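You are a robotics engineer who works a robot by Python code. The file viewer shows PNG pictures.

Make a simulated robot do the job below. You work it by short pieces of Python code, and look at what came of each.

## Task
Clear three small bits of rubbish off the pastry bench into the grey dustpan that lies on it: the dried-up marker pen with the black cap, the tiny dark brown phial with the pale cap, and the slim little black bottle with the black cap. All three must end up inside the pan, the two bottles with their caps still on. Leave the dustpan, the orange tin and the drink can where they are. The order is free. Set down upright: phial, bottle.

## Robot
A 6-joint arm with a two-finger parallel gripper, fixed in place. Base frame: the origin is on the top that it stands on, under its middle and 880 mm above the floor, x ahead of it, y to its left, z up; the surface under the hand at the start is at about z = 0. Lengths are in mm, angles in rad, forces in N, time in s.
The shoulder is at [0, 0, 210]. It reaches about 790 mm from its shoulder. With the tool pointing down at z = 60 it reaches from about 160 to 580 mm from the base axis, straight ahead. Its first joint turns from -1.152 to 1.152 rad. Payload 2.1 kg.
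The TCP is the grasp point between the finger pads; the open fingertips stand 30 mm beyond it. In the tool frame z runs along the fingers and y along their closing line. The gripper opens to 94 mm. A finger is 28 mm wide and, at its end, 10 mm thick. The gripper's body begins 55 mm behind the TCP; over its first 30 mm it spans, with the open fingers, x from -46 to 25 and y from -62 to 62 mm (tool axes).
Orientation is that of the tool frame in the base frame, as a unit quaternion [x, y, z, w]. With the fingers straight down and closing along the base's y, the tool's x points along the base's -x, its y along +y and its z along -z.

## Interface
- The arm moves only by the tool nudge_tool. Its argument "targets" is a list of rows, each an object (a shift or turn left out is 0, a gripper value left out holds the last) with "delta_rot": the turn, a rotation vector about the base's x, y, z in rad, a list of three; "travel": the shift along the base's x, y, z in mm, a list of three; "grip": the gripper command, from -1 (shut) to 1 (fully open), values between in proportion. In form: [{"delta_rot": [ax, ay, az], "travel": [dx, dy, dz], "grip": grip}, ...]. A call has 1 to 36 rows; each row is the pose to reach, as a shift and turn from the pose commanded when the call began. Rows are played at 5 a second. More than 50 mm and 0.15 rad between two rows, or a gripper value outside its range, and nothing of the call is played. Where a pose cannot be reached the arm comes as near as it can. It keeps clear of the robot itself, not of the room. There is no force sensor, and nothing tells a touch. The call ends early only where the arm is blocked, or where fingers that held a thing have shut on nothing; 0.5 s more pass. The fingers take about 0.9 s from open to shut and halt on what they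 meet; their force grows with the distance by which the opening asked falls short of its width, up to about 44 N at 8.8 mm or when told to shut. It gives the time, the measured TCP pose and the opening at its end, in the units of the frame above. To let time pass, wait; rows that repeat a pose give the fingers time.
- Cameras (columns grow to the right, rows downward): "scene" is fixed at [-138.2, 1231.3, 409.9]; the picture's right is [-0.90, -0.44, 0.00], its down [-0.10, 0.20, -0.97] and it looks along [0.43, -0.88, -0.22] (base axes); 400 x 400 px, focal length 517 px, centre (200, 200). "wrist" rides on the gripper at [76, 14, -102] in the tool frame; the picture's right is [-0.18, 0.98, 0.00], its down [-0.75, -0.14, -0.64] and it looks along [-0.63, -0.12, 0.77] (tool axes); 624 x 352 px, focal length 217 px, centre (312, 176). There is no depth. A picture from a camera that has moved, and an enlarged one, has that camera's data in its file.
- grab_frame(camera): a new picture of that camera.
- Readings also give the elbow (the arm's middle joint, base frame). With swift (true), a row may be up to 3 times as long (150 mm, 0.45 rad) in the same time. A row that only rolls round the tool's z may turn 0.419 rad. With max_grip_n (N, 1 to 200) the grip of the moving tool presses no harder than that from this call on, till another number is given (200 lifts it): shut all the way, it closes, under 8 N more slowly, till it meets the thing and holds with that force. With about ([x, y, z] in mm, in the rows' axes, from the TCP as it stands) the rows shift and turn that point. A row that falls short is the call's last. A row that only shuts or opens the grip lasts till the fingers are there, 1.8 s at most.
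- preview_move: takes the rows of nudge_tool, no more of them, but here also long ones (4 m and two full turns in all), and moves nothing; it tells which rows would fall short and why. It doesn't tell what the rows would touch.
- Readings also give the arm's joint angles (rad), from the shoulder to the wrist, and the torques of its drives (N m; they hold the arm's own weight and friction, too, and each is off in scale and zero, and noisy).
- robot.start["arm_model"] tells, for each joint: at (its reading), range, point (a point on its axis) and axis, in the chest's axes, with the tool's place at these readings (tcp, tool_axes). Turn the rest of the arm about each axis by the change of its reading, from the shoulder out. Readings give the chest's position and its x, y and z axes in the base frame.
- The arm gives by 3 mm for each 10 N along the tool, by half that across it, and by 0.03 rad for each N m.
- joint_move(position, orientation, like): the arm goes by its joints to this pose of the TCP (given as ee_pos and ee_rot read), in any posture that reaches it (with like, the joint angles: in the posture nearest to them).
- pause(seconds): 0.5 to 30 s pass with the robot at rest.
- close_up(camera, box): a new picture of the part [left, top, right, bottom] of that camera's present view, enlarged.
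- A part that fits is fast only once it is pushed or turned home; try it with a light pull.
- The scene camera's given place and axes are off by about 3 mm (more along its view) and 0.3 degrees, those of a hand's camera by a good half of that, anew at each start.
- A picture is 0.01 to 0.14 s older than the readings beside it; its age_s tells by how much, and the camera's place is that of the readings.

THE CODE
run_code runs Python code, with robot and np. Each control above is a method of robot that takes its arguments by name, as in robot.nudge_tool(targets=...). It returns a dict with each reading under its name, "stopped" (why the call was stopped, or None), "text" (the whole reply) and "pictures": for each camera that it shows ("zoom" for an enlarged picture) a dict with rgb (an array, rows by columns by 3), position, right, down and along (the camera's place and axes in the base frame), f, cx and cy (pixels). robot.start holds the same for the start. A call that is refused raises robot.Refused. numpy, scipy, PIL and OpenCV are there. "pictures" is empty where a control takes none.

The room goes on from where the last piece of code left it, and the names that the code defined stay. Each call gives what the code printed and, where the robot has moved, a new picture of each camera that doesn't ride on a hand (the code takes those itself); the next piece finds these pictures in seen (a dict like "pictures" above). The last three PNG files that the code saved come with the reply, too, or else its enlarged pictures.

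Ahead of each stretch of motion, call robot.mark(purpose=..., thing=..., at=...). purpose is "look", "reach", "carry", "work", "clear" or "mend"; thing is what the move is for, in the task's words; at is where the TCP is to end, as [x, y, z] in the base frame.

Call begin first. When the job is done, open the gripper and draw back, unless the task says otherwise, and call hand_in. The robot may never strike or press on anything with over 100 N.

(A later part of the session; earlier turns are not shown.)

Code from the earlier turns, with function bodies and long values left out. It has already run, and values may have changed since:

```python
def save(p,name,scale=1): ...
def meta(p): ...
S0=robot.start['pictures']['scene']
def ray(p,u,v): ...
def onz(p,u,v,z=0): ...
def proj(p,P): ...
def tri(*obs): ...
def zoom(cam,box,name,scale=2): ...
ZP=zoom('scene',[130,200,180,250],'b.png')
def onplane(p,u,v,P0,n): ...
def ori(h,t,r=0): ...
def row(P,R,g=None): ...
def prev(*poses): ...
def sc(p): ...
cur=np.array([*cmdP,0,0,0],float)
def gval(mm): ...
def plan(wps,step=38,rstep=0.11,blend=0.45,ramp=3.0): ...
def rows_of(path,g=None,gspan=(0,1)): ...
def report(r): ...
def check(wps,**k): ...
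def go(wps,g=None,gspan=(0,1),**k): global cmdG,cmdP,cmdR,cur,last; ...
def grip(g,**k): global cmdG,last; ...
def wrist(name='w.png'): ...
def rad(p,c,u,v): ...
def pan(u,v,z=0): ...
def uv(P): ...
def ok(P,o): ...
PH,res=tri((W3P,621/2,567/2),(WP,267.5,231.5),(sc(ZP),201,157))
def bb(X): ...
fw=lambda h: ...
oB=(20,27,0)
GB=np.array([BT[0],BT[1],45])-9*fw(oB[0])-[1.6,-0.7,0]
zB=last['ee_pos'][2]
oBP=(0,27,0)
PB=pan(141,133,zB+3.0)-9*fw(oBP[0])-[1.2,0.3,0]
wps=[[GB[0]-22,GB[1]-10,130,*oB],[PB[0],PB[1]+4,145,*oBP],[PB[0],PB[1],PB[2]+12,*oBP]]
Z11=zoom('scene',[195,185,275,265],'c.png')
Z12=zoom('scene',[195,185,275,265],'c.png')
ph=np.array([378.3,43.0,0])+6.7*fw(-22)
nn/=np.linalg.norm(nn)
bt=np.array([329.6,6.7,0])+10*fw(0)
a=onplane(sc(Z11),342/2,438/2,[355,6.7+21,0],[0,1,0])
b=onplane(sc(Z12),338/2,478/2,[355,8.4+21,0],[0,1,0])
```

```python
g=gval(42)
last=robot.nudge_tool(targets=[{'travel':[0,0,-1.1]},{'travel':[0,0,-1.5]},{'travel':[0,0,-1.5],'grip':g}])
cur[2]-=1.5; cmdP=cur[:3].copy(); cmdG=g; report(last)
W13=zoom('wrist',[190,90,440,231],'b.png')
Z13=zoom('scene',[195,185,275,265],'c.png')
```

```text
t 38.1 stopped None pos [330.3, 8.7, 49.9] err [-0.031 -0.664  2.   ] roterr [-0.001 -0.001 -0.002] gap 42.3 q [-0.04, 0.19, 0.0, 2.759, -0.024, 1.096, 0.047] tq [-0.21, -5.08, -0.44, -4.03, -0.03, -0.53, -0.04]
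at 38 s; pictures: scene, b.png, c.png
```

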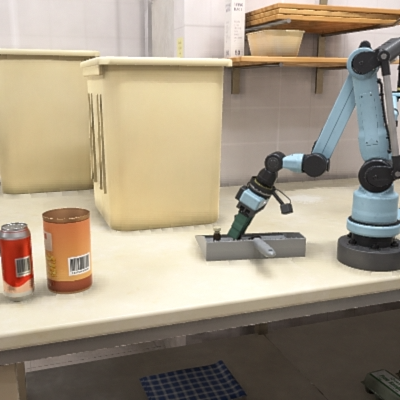

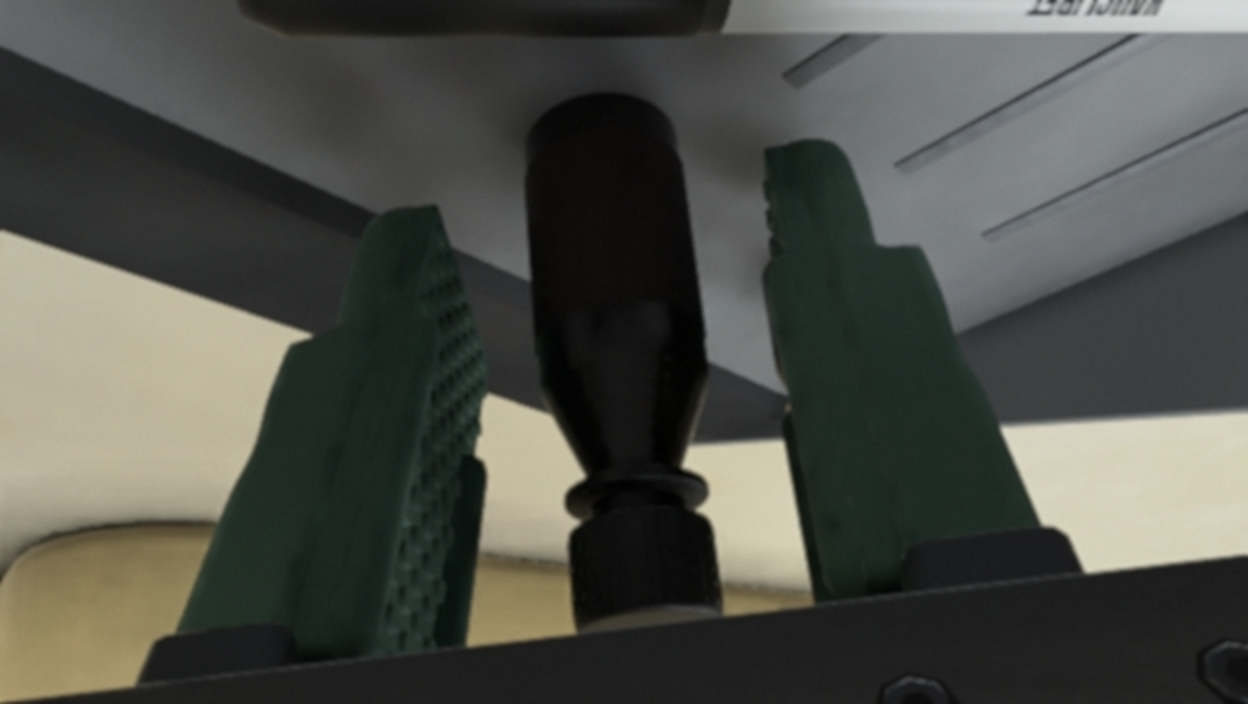

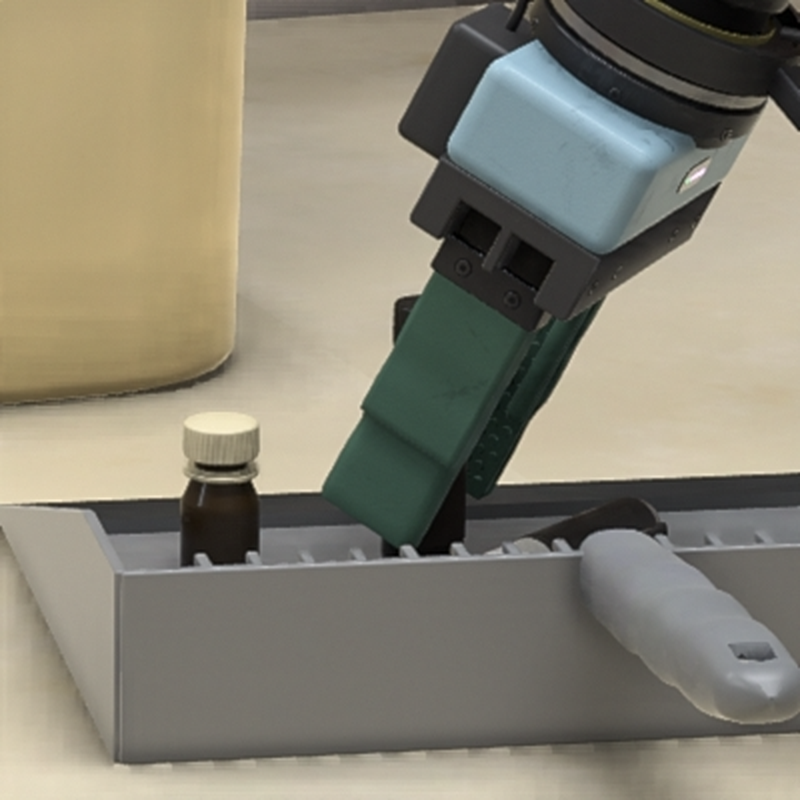

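```python
end=[305.,10.,230.]
robot.mark(purpose='clear',thing='black bottle',at=end)
go([[cur[0]-12,cur[1],135,*oBP],[*end,0,12,0]],g=1.0,gspan=(0.5,1),step=36)
WF=wrist('a.png'); ZF=zoom('scene',[185,185,315,315],'b.png'); ZF2=zoom('scene',[0,190,130,320],'c.png')
```

```text
t 40.3 stopped None pos [305.7, 8.8, 230.6] err [ 0.7 -1.2  0.6] roterr [-0.004  0.003 -0.004] gap 93.6 q [-0.033, -0.344, 0.0, 1.665, -0.01, 1.365, 0.038] tq [-0.75, -3.09, -0.4, -6.75, -0.09, -0.3, 0.01]
at 40 s; pictures: scene, a.png, b.png, c.png
```

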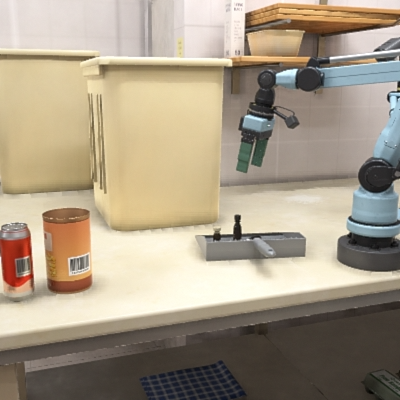

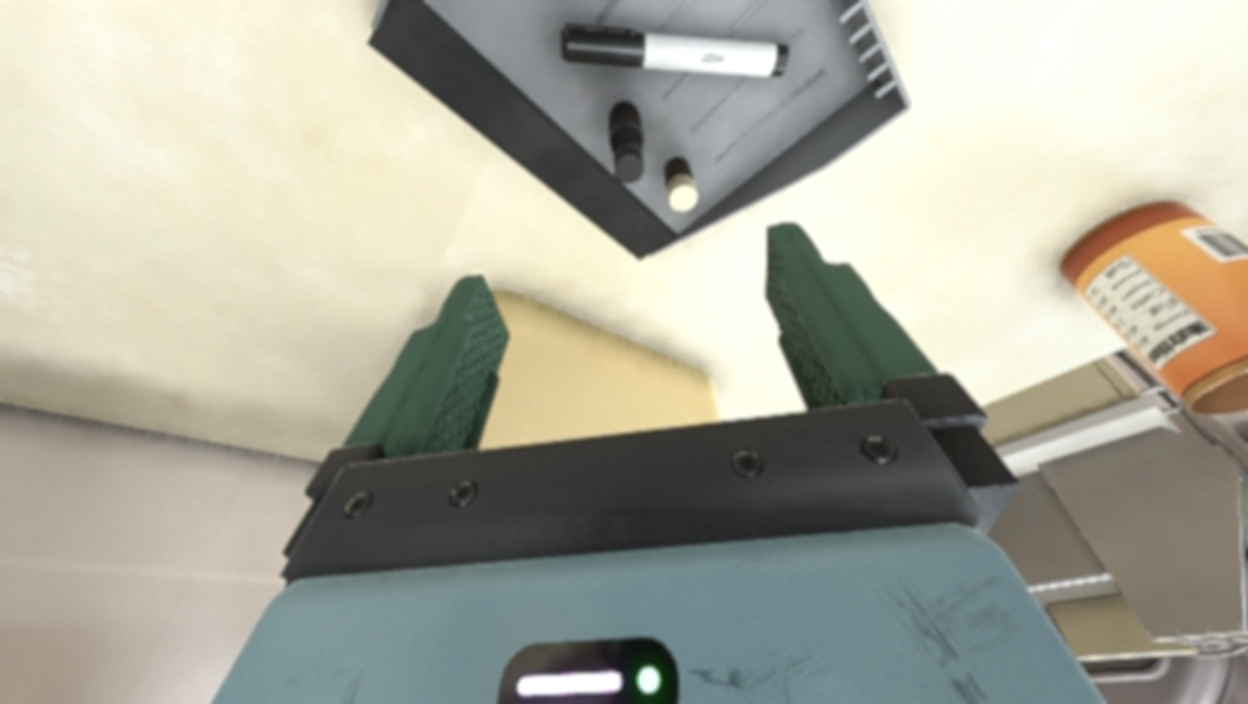

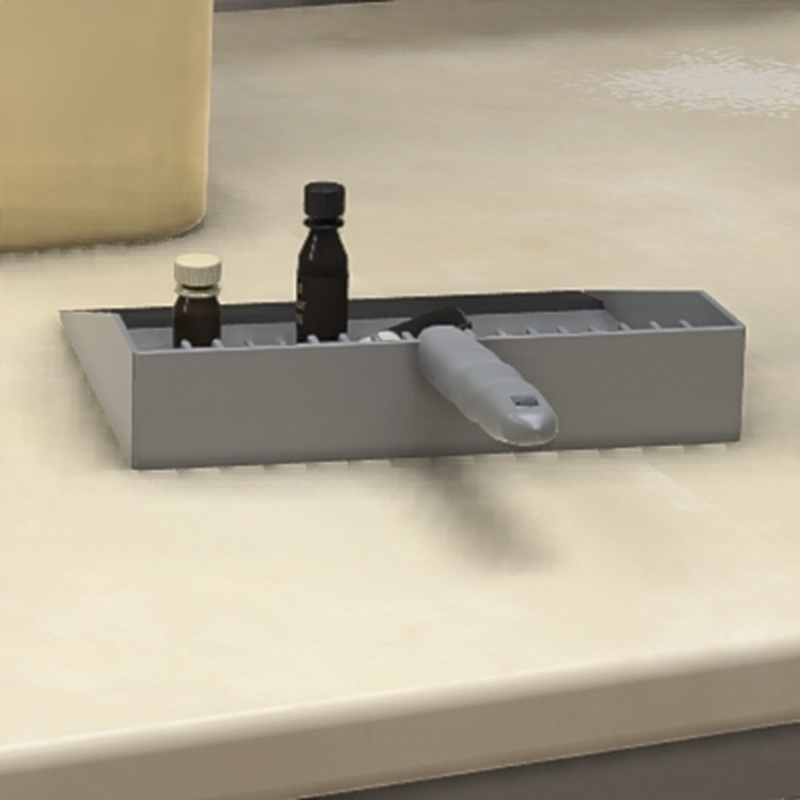

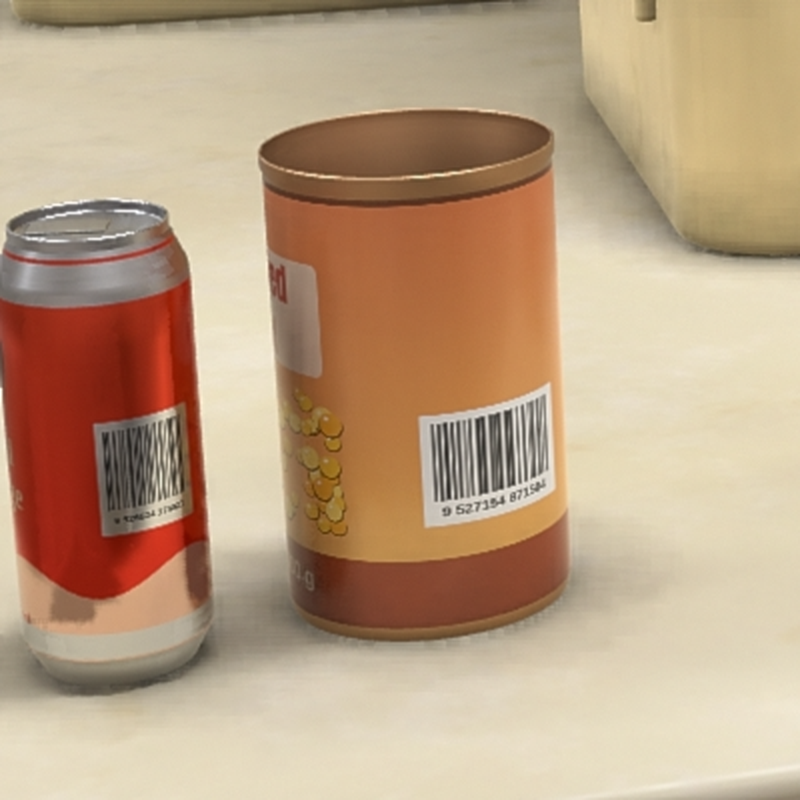

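Request:
hand_in()

```text
Handed in.
```

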